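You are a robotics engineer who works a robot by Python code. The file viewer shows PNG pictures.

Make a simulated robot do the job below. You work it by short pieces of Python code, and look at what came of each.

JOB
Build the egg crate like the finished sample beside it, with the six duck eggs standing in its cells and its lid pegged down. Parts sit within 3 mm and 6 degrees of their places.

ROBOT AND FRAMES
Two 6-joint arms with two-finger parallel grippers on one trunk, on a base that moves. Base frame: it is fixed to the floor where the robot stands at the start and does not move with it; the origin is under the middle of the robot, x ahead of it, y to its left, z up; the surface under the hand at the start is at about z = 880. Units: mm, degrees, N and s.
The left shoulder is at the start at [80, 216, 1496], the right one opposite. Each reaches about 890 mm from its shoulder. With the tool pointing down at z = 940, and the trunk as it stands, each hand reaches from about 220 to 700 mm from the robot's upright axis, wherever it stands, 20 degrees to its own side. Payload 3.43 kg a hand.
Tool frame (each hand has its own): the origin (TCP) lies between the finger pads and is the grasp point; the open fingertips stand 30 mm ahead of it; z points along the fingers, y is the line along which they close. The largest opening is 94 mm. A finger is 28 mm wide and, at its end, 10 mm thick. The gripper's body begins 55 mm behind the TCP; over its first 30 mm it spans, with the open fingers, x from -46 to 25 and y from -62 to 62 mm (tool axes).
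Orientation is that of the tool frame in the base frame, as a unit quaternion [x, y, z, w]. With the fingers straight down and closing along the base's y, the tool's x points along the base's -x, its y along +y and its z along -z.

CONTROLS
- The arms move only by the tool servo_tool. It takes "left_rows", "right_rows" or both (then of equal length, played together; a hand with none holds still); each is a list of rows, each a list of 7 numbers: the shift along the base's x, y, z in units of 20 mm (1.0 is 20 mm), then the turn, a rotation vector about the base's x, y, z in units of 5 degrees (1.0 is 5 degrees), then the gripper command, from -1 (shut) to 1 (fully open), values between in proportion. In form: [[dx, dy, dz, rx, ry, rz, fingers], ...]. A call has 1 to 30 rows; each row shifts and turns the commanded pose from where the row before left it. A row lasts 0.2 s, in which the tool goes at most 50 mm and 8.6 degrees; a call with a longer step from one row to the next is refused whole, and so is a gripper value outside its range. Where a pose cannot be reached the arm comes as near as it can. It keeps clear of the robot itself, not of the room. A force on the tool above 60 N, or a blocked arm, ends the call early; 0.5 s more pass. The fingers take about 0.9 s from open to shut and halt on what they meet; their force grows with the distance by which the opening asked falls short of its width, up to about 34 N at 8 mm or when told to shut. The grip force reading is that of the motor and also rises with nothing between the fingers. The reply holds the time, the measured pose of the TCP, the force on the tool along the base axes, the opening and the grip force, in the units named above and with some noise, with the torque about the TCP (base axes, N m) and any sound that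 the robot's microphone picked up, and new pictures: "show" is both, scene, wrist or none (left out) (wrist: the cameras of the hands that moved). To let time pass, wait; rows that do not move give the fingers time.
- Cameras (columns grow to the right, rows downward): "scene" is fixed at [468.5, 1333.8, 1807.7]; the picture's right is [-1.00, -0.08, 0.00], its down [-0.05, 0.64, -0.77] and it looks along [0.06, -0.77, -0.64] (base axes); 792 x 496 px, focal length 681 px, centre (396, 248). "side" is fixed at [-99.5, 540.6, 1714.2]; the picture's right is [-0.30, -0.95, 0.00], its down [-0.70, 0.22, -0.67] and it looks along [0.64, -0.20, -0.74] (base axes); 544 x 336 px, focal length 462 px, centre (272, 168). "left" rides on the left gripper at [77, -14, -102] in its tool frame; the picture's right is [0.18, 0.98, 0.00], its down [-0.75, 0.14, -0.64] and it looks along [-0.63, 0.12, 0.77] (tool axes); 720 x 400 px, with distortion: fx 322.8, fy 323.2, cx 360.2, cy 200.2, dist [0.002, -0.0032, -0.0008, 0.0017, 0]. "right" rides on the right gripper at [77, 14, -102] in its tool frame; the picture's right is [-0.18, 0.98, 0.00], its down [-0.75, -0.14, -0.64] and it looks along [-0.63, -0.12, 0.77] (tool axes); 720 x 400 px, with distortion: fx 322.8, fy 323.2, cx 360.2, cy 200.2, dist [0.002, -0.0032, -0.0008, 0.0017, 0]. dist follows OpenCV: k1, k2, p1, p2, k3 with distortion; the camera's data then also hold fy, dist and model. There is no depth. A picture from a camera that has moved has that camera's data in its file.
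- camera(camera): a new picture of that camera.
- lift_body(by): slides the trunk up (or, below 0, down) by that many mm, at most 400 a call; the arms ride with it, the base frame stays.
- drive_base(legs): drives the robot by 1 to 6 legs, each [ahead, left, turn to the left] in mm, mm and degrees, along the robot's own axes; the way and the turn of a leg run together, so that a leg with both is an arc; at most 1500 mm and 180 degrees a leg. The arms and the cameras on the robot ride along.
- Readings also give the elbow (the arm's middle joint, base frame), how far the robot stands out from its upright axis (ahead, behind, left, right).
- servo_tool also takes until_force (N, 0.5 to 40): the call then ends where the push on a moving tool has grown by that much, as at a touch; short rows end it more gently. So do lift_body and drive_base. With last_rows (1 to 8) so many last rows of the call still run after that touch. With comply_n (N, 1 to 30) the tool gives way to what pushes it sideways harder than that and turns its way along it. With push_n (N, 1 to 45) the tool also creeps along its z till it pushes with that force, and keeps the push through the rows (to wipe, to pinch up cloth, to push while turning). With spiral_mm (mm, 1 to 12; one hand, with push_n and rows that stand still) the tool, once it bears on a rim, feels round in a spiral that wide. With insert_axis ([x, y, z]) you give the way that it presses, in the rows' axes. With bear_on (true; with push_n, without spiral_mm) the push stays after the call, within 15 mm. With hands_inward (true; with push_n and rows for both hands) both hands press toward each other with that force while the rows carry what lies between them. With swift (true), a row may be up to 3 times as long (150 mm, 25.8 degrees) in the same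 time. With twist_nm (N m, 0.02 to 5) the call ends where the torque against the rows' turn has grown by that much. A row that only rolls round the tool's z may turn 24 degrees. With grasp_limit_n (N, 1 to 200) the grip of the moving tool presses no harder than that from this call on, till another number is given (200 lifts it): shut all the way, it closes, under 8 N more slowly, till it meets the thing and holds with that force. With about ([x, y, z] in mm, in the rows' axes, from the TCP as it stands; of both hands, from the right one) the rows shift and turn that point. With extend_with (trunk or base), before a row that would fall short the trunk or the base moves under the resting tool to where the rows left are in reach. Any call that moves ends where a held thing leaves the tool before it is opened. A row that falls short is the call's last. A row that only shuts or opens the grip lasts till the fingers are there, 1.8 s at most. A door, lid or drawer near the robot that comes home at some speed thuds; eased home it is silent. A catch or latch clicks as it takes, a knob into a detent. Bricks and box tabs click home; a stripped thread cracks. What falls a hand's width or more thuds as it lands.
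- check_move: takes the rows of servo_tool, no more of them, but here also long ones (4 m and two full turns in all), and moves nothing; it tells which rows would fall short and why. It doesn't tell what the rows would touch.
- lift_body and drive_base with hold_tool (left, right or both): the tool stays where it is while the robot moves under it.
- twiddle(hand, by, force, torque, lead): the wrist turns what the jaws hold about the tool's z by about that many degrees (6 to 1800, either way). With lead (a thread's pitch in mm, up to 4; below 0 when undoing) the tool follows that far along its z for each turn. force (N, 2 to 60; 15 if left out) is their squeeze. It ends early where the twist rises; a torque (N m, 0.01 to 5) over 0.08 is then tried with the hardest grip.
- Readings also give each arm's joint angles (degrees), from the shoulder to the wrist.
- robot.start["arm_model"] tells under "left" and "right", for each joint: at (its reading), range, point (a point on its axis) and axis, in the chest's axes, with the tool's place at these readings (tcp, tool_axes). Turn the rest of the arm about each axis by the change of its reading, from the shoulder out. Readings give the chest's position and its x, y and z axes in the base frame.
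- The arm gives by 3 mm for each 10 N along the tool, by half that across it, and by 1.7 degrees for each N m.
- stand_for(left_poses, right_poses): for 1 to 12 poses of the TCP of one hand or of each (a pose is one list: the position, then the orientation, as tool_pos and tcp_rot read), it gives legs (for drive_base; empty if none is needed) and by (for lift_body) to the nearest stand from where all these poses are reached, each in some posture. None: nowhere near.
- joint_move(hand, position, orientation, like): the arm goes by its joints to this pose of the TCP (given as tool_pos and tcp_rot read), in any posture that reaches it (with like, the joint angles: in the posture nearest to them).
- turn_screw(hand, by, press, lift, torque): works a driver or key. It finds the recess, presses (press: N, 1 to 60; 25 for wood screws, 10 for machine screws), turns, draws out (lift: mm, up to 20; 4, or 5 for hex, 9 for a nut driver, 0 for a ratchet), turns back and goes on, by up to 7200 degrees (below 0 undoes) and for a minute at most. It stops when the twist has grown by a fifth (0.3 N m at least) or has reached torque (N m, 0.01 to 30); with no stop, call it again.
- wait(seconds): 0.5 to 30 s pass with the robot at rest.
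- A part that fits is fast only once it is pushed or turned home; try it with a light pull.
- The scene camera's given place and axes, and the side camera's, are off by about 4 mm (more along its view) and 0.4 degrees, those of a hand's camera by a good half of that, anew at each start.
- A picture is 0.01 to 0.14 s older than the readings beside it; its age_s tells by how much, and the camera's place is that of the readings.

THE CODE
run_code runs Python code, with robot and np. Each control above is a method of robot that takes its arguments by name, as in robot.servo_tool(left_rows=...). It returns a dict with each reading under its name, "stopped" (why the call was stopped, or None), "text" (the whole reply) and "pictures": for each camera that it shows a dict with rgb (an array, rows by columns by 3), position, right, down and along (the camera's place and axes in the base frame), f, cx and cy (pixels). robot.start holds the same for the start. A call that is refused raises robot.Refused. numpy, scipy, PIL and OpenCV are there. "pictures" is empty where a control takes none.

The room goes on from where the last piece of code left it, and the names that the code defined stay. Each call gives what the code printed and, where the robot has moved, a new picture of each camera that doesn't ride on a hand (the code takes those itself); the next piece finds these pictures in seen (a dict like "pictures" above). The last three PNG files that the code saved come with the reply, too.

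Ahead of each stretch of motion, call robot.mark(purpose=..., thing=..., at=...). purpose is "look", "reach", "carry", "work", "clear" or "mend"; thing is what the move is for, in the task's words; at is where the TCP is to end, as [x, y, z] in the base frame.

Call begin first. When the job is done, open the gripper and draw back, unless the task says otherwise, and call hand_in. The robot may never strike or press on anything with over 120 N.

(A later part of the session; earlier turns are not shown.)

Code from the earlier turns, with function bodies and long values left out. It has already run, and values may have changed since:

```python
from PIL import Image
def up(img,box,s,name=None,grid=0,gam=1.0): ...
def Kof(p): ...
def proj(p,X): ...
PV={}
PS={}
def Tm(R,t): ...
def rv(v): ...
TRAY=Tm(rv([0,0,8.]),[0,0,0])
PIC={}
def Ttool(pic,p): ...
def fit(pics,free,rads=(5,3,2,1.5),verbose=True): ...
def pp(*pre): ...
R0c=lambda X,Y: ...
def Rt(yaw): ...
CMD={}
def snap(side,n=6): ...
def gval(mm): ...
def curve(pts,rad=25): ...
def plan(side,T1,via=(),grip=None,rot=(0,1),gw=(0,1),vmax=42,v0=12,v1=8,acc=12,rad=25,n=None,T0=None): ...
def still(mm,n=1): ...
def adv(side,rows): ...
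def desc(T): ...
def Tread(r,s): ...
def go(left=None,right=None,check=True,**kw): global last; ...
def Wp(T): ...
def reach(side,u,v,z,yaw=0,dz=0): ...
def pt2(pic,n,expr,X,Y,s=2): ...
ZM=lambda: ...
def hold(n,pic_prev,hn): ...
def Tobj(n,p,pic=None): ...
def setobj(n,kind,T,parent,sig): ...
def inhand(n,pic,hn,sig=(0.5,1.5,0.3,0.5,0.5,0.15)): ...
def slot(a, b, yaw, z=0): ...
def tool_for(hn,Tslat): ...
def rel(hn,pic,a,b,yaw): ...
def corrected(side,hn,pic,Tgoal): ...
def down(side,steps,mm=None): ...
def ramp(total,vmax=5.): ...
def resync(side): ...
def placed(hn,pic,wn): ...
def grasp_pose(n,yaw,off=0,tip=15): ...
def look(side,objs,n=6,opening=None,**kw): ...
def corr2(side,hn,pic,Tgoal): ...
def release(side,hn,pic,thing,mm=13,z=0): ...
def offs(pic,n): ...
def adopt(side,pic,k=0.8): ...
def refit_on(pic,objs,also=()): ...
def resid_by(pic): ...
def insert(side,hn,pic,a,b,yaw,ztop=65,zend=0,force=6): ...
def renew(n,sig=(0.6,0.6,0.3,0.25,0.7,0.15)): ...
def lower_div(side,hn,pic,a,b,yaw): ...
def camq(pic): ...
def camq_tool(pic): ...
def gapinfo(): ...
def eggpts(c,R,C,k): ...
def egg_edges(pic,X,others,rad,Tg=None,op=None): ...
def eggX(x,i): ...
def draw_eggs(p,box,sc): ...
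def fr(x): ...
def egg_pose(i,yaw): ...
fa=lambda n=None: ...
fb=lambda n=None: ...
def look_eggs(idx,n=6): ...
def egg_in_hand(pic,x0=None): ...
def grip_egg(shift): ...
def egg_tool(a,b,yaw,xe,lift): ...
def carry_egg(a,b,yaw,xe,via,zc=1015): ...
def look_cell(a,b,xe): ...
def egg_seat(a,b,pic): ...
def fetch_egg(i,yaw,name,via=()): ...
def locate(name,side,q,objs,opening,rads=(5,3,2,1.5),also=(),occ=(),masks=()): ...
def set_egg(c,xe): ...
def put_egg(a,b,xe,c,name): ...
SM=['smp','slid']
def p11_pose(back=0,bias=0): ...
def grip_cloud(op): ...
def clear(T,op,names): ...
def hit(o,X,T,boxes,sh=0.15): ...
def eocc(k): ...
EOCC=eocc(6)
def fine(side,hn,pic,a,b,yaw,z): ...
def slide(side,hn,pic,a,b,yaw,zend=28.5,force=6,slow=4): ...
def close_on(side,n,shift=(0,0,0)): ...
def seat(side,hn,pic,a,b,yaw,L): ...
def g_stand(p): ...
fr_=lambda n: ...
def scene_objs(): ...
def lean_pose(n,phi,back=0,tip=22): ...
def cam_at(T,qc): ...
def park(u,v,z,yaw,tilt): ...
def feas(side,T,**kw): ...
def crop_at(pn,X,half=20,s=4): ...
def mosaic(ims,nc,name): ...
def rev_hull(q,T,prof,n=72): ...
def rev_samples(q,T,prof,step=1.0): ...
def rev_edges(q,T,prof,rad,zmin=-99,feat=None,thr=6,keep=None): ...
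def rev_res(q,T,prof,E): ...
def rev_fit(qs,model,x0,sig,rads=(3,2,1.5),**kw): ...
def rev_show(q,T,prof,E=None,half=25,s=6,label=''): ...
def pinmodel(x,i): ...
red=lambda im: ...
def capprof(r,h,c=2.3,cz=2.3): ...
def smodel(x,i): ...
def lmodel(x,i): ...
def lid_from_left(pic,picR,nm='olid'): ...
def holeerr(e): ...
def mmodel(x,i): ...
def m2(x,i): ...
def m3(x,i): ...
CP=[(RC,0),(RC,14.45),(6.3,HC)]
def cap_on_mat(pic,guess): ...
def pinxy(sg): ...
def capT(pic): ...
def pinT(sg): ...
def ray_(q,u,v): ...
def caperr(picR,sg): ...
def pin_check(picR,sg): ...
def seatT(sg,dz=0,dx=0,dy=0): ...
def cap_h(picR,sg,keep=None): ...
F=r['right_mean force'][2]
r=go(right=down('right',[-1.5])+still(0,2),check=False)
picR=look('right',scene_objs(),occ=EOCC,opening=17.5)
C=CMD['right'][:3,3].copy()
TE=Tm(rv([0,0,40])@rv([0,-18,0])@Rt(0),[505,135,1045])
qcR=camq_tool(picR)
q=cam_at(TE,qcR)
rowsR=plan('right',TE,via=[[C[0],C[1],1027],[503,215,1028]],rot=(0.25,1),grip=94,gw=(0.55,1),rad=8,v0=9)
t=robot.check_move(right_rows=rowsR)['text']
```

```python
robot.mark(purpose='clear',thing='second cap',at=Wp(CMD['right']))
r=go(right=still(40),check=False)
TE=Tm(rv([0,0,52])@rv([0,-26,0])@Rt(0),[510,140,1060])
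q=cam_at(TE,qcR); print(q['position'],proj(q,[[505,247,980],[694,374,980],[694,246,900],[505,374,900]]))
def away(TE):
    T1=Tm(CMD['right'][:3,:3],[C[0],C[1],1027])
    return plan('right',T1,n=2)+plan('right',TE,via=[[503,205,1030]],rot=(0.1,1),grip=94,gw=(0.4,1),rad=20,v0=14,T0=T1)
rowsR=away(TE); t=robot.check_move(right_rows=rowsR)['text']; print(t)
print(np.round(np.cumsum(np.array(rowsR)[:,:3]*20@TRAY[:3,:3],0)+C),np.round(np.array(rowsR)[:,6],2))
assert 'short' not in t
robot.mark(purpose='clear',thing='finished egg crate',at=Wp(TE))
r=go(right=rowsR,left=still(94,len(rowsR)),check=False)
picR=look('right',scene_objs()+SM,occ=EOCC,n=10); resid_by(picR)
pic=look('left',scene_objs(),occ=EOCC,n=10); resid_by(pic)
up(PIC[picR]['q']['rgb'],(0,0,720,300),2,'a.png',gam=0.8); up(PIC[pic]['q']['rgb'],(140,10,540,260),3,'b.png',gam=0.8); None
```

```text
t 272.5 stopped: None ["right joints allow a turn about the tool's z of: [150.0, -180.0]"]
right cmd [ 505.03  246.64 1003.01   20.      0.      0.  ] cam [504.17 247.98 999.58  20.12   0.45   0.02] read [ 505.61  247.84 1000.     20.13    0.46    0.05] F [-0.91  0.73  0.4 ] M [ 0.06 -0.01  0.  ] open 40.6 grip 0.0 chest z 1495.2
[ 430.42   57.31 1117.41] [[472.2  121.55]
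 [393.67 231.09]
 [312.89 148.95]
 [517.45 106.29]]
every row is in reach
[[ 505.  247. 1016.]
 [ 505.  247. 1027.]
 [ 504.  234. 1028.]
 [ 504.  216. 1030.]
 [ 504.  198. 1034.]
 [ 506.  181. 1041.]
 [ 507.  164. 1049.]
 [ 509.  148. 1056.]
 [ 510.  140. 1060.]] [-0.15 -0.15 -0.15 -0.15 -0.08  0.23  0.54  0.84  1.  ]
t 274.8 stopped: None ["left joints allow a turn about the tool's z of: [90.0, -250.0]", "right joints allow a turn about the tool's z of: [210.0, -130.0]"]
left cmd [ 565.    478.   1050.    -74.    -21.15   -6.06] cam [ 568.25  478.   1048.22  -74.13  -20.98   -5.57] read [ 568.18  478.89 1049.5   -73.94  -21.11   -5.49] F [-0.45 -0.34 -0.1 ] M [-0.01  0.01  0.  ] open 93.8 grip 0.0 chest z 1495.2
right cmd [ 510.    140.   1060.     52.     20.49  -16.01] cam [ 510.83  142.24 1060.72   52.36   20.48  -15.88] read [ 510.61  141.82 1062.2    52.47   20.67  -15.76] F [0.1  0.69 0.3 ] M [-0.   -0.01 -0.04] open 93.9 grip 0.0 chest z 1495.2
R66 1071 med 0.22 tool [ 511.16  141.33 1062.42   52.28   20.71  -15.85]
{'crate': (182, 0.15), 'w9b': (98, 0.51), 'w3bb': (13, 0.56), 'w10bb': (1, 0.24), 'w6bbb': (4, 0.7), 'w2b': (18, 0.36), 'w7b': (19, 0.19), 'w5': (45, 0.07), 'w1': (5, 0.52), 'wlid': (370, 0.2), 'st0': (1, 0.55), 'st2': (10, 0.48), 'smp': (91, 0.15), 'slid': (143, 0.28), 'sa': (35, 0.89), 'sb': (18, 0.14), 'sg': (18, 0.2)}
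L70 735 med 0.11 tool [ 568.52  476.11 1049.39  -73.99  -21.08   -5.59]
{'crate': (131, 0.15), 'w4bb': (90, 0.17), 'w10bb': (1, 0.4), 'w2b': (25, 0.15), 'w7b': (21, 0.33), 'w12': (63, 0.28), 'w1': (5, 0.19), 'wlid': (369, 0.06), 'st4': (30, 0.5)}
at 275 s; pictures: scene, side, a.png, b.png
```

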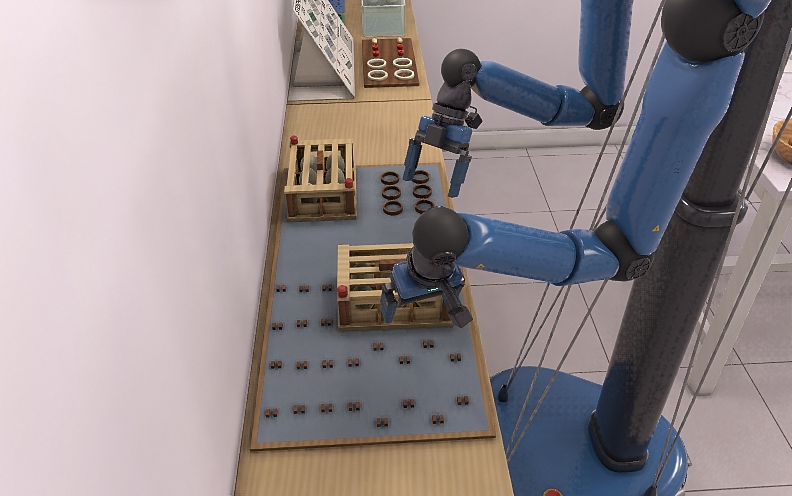

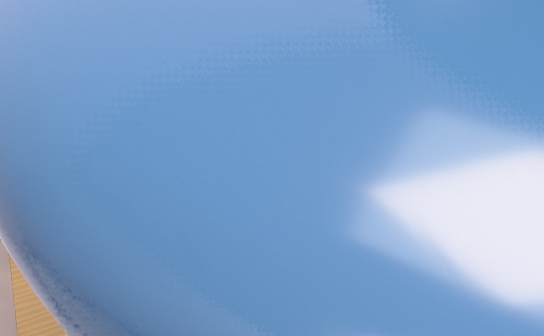

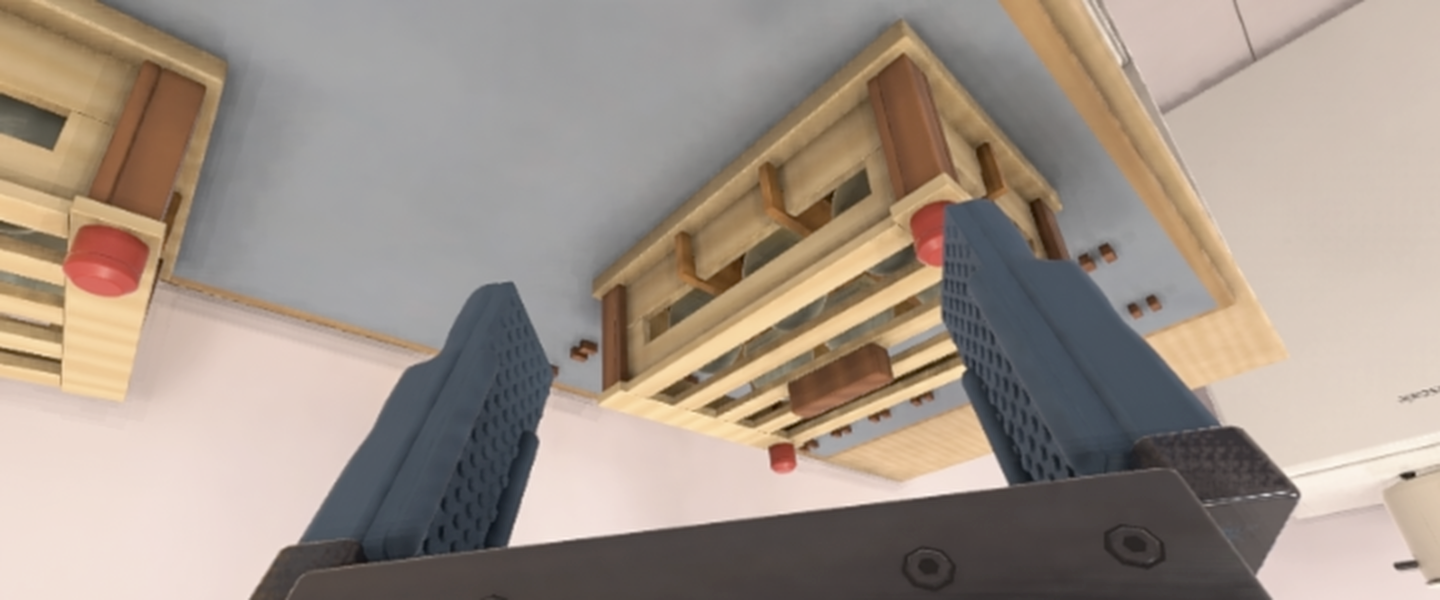

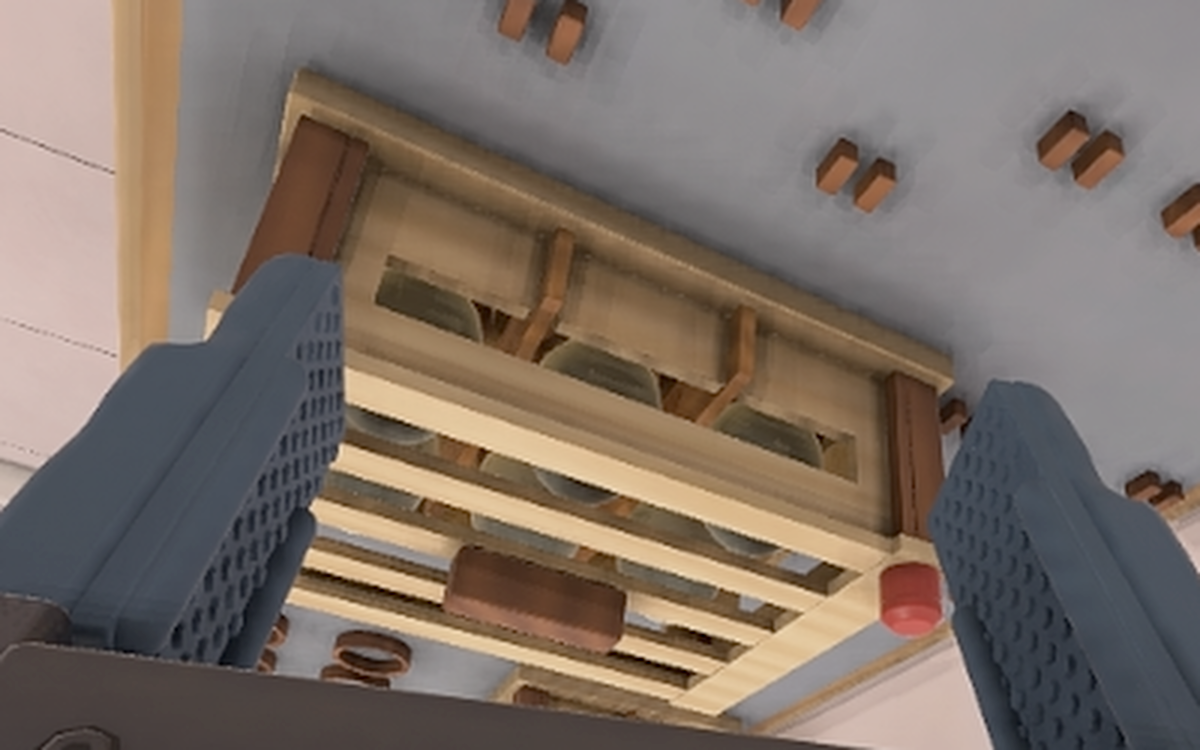

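```python
for k,s in zip(('u','v','z','yaw','rx','ry'),(2,2,2,1,1,1)): PS['wlid.'+k]=s
fit([picR,pic],lambda m:m.split('.')[0] in(picR,pic,'wlid'),rads=(2,1.5)); pp('wlid'); print('post height',PV['H'])
qR=camq(picR); qL=camq(pic); Ts=Tobj('slid',PV)
Tsc=Ts@Tm(np.eye(3),[93.8,64.2,PV['lt']])
ims=[rev_show(qR,Tsc,CP,half=28,s=6,label='sample'),rev_show(qR,seatT(-1),CP,half=28,s=6,label='near cap'),rev_show(qR,seatT(1),CP,half=14,s=12,label='far cap R'),rev_show(qL,seatT(1),CP,half=21,s=8,label='far cap L')]
mosaic(ims,4,'a.png')
s0=robot.start['pictures']['scene']['rgb']; s1=robot.camera(camera='scene')['pictures']['scene']['rgb']
Image.fromarray(np.hstack([up(s,(240,0,520,470),2) for s in(s0,s1)])).save('b.png')
```

```text
R66 1076 med|r| 0.21; L70 733 med|r| 0.12; 
wlid u=-0.74(0.27) v=-0.49(0.18) z=64.62(0.09) yaw=0.23(0.11) rx=-0.02(0.10) ry=-0.05(0.07)
post height 64.83871322565588
at 275 s; pictures: a.png, b.png
```

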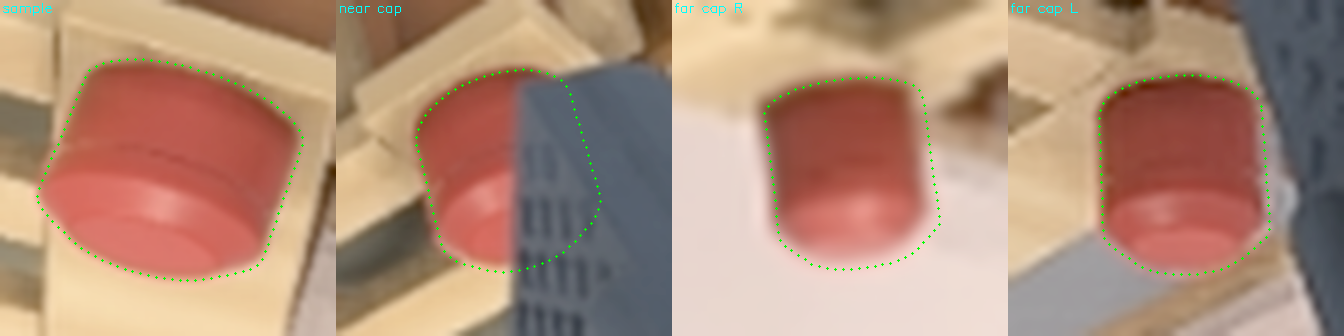

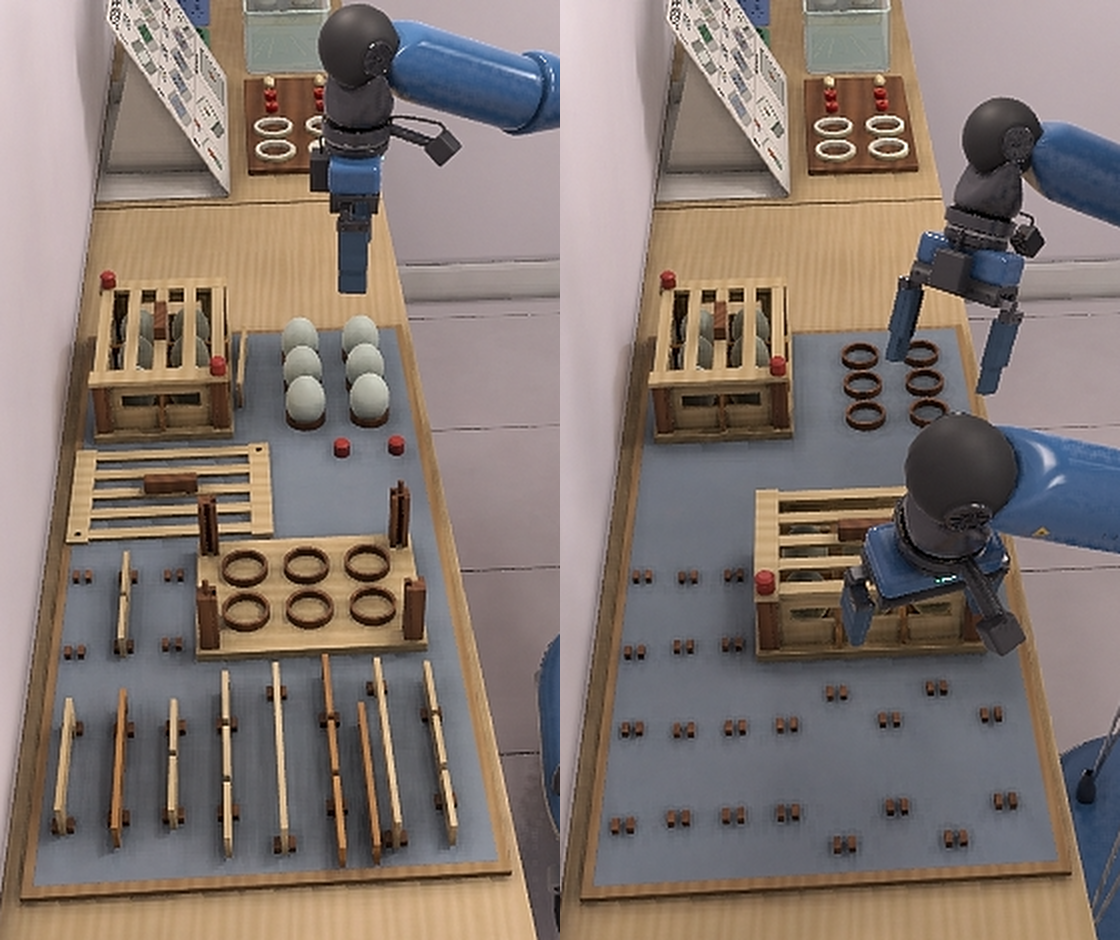

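Request:
hand_in()

```text
Handed in.
```

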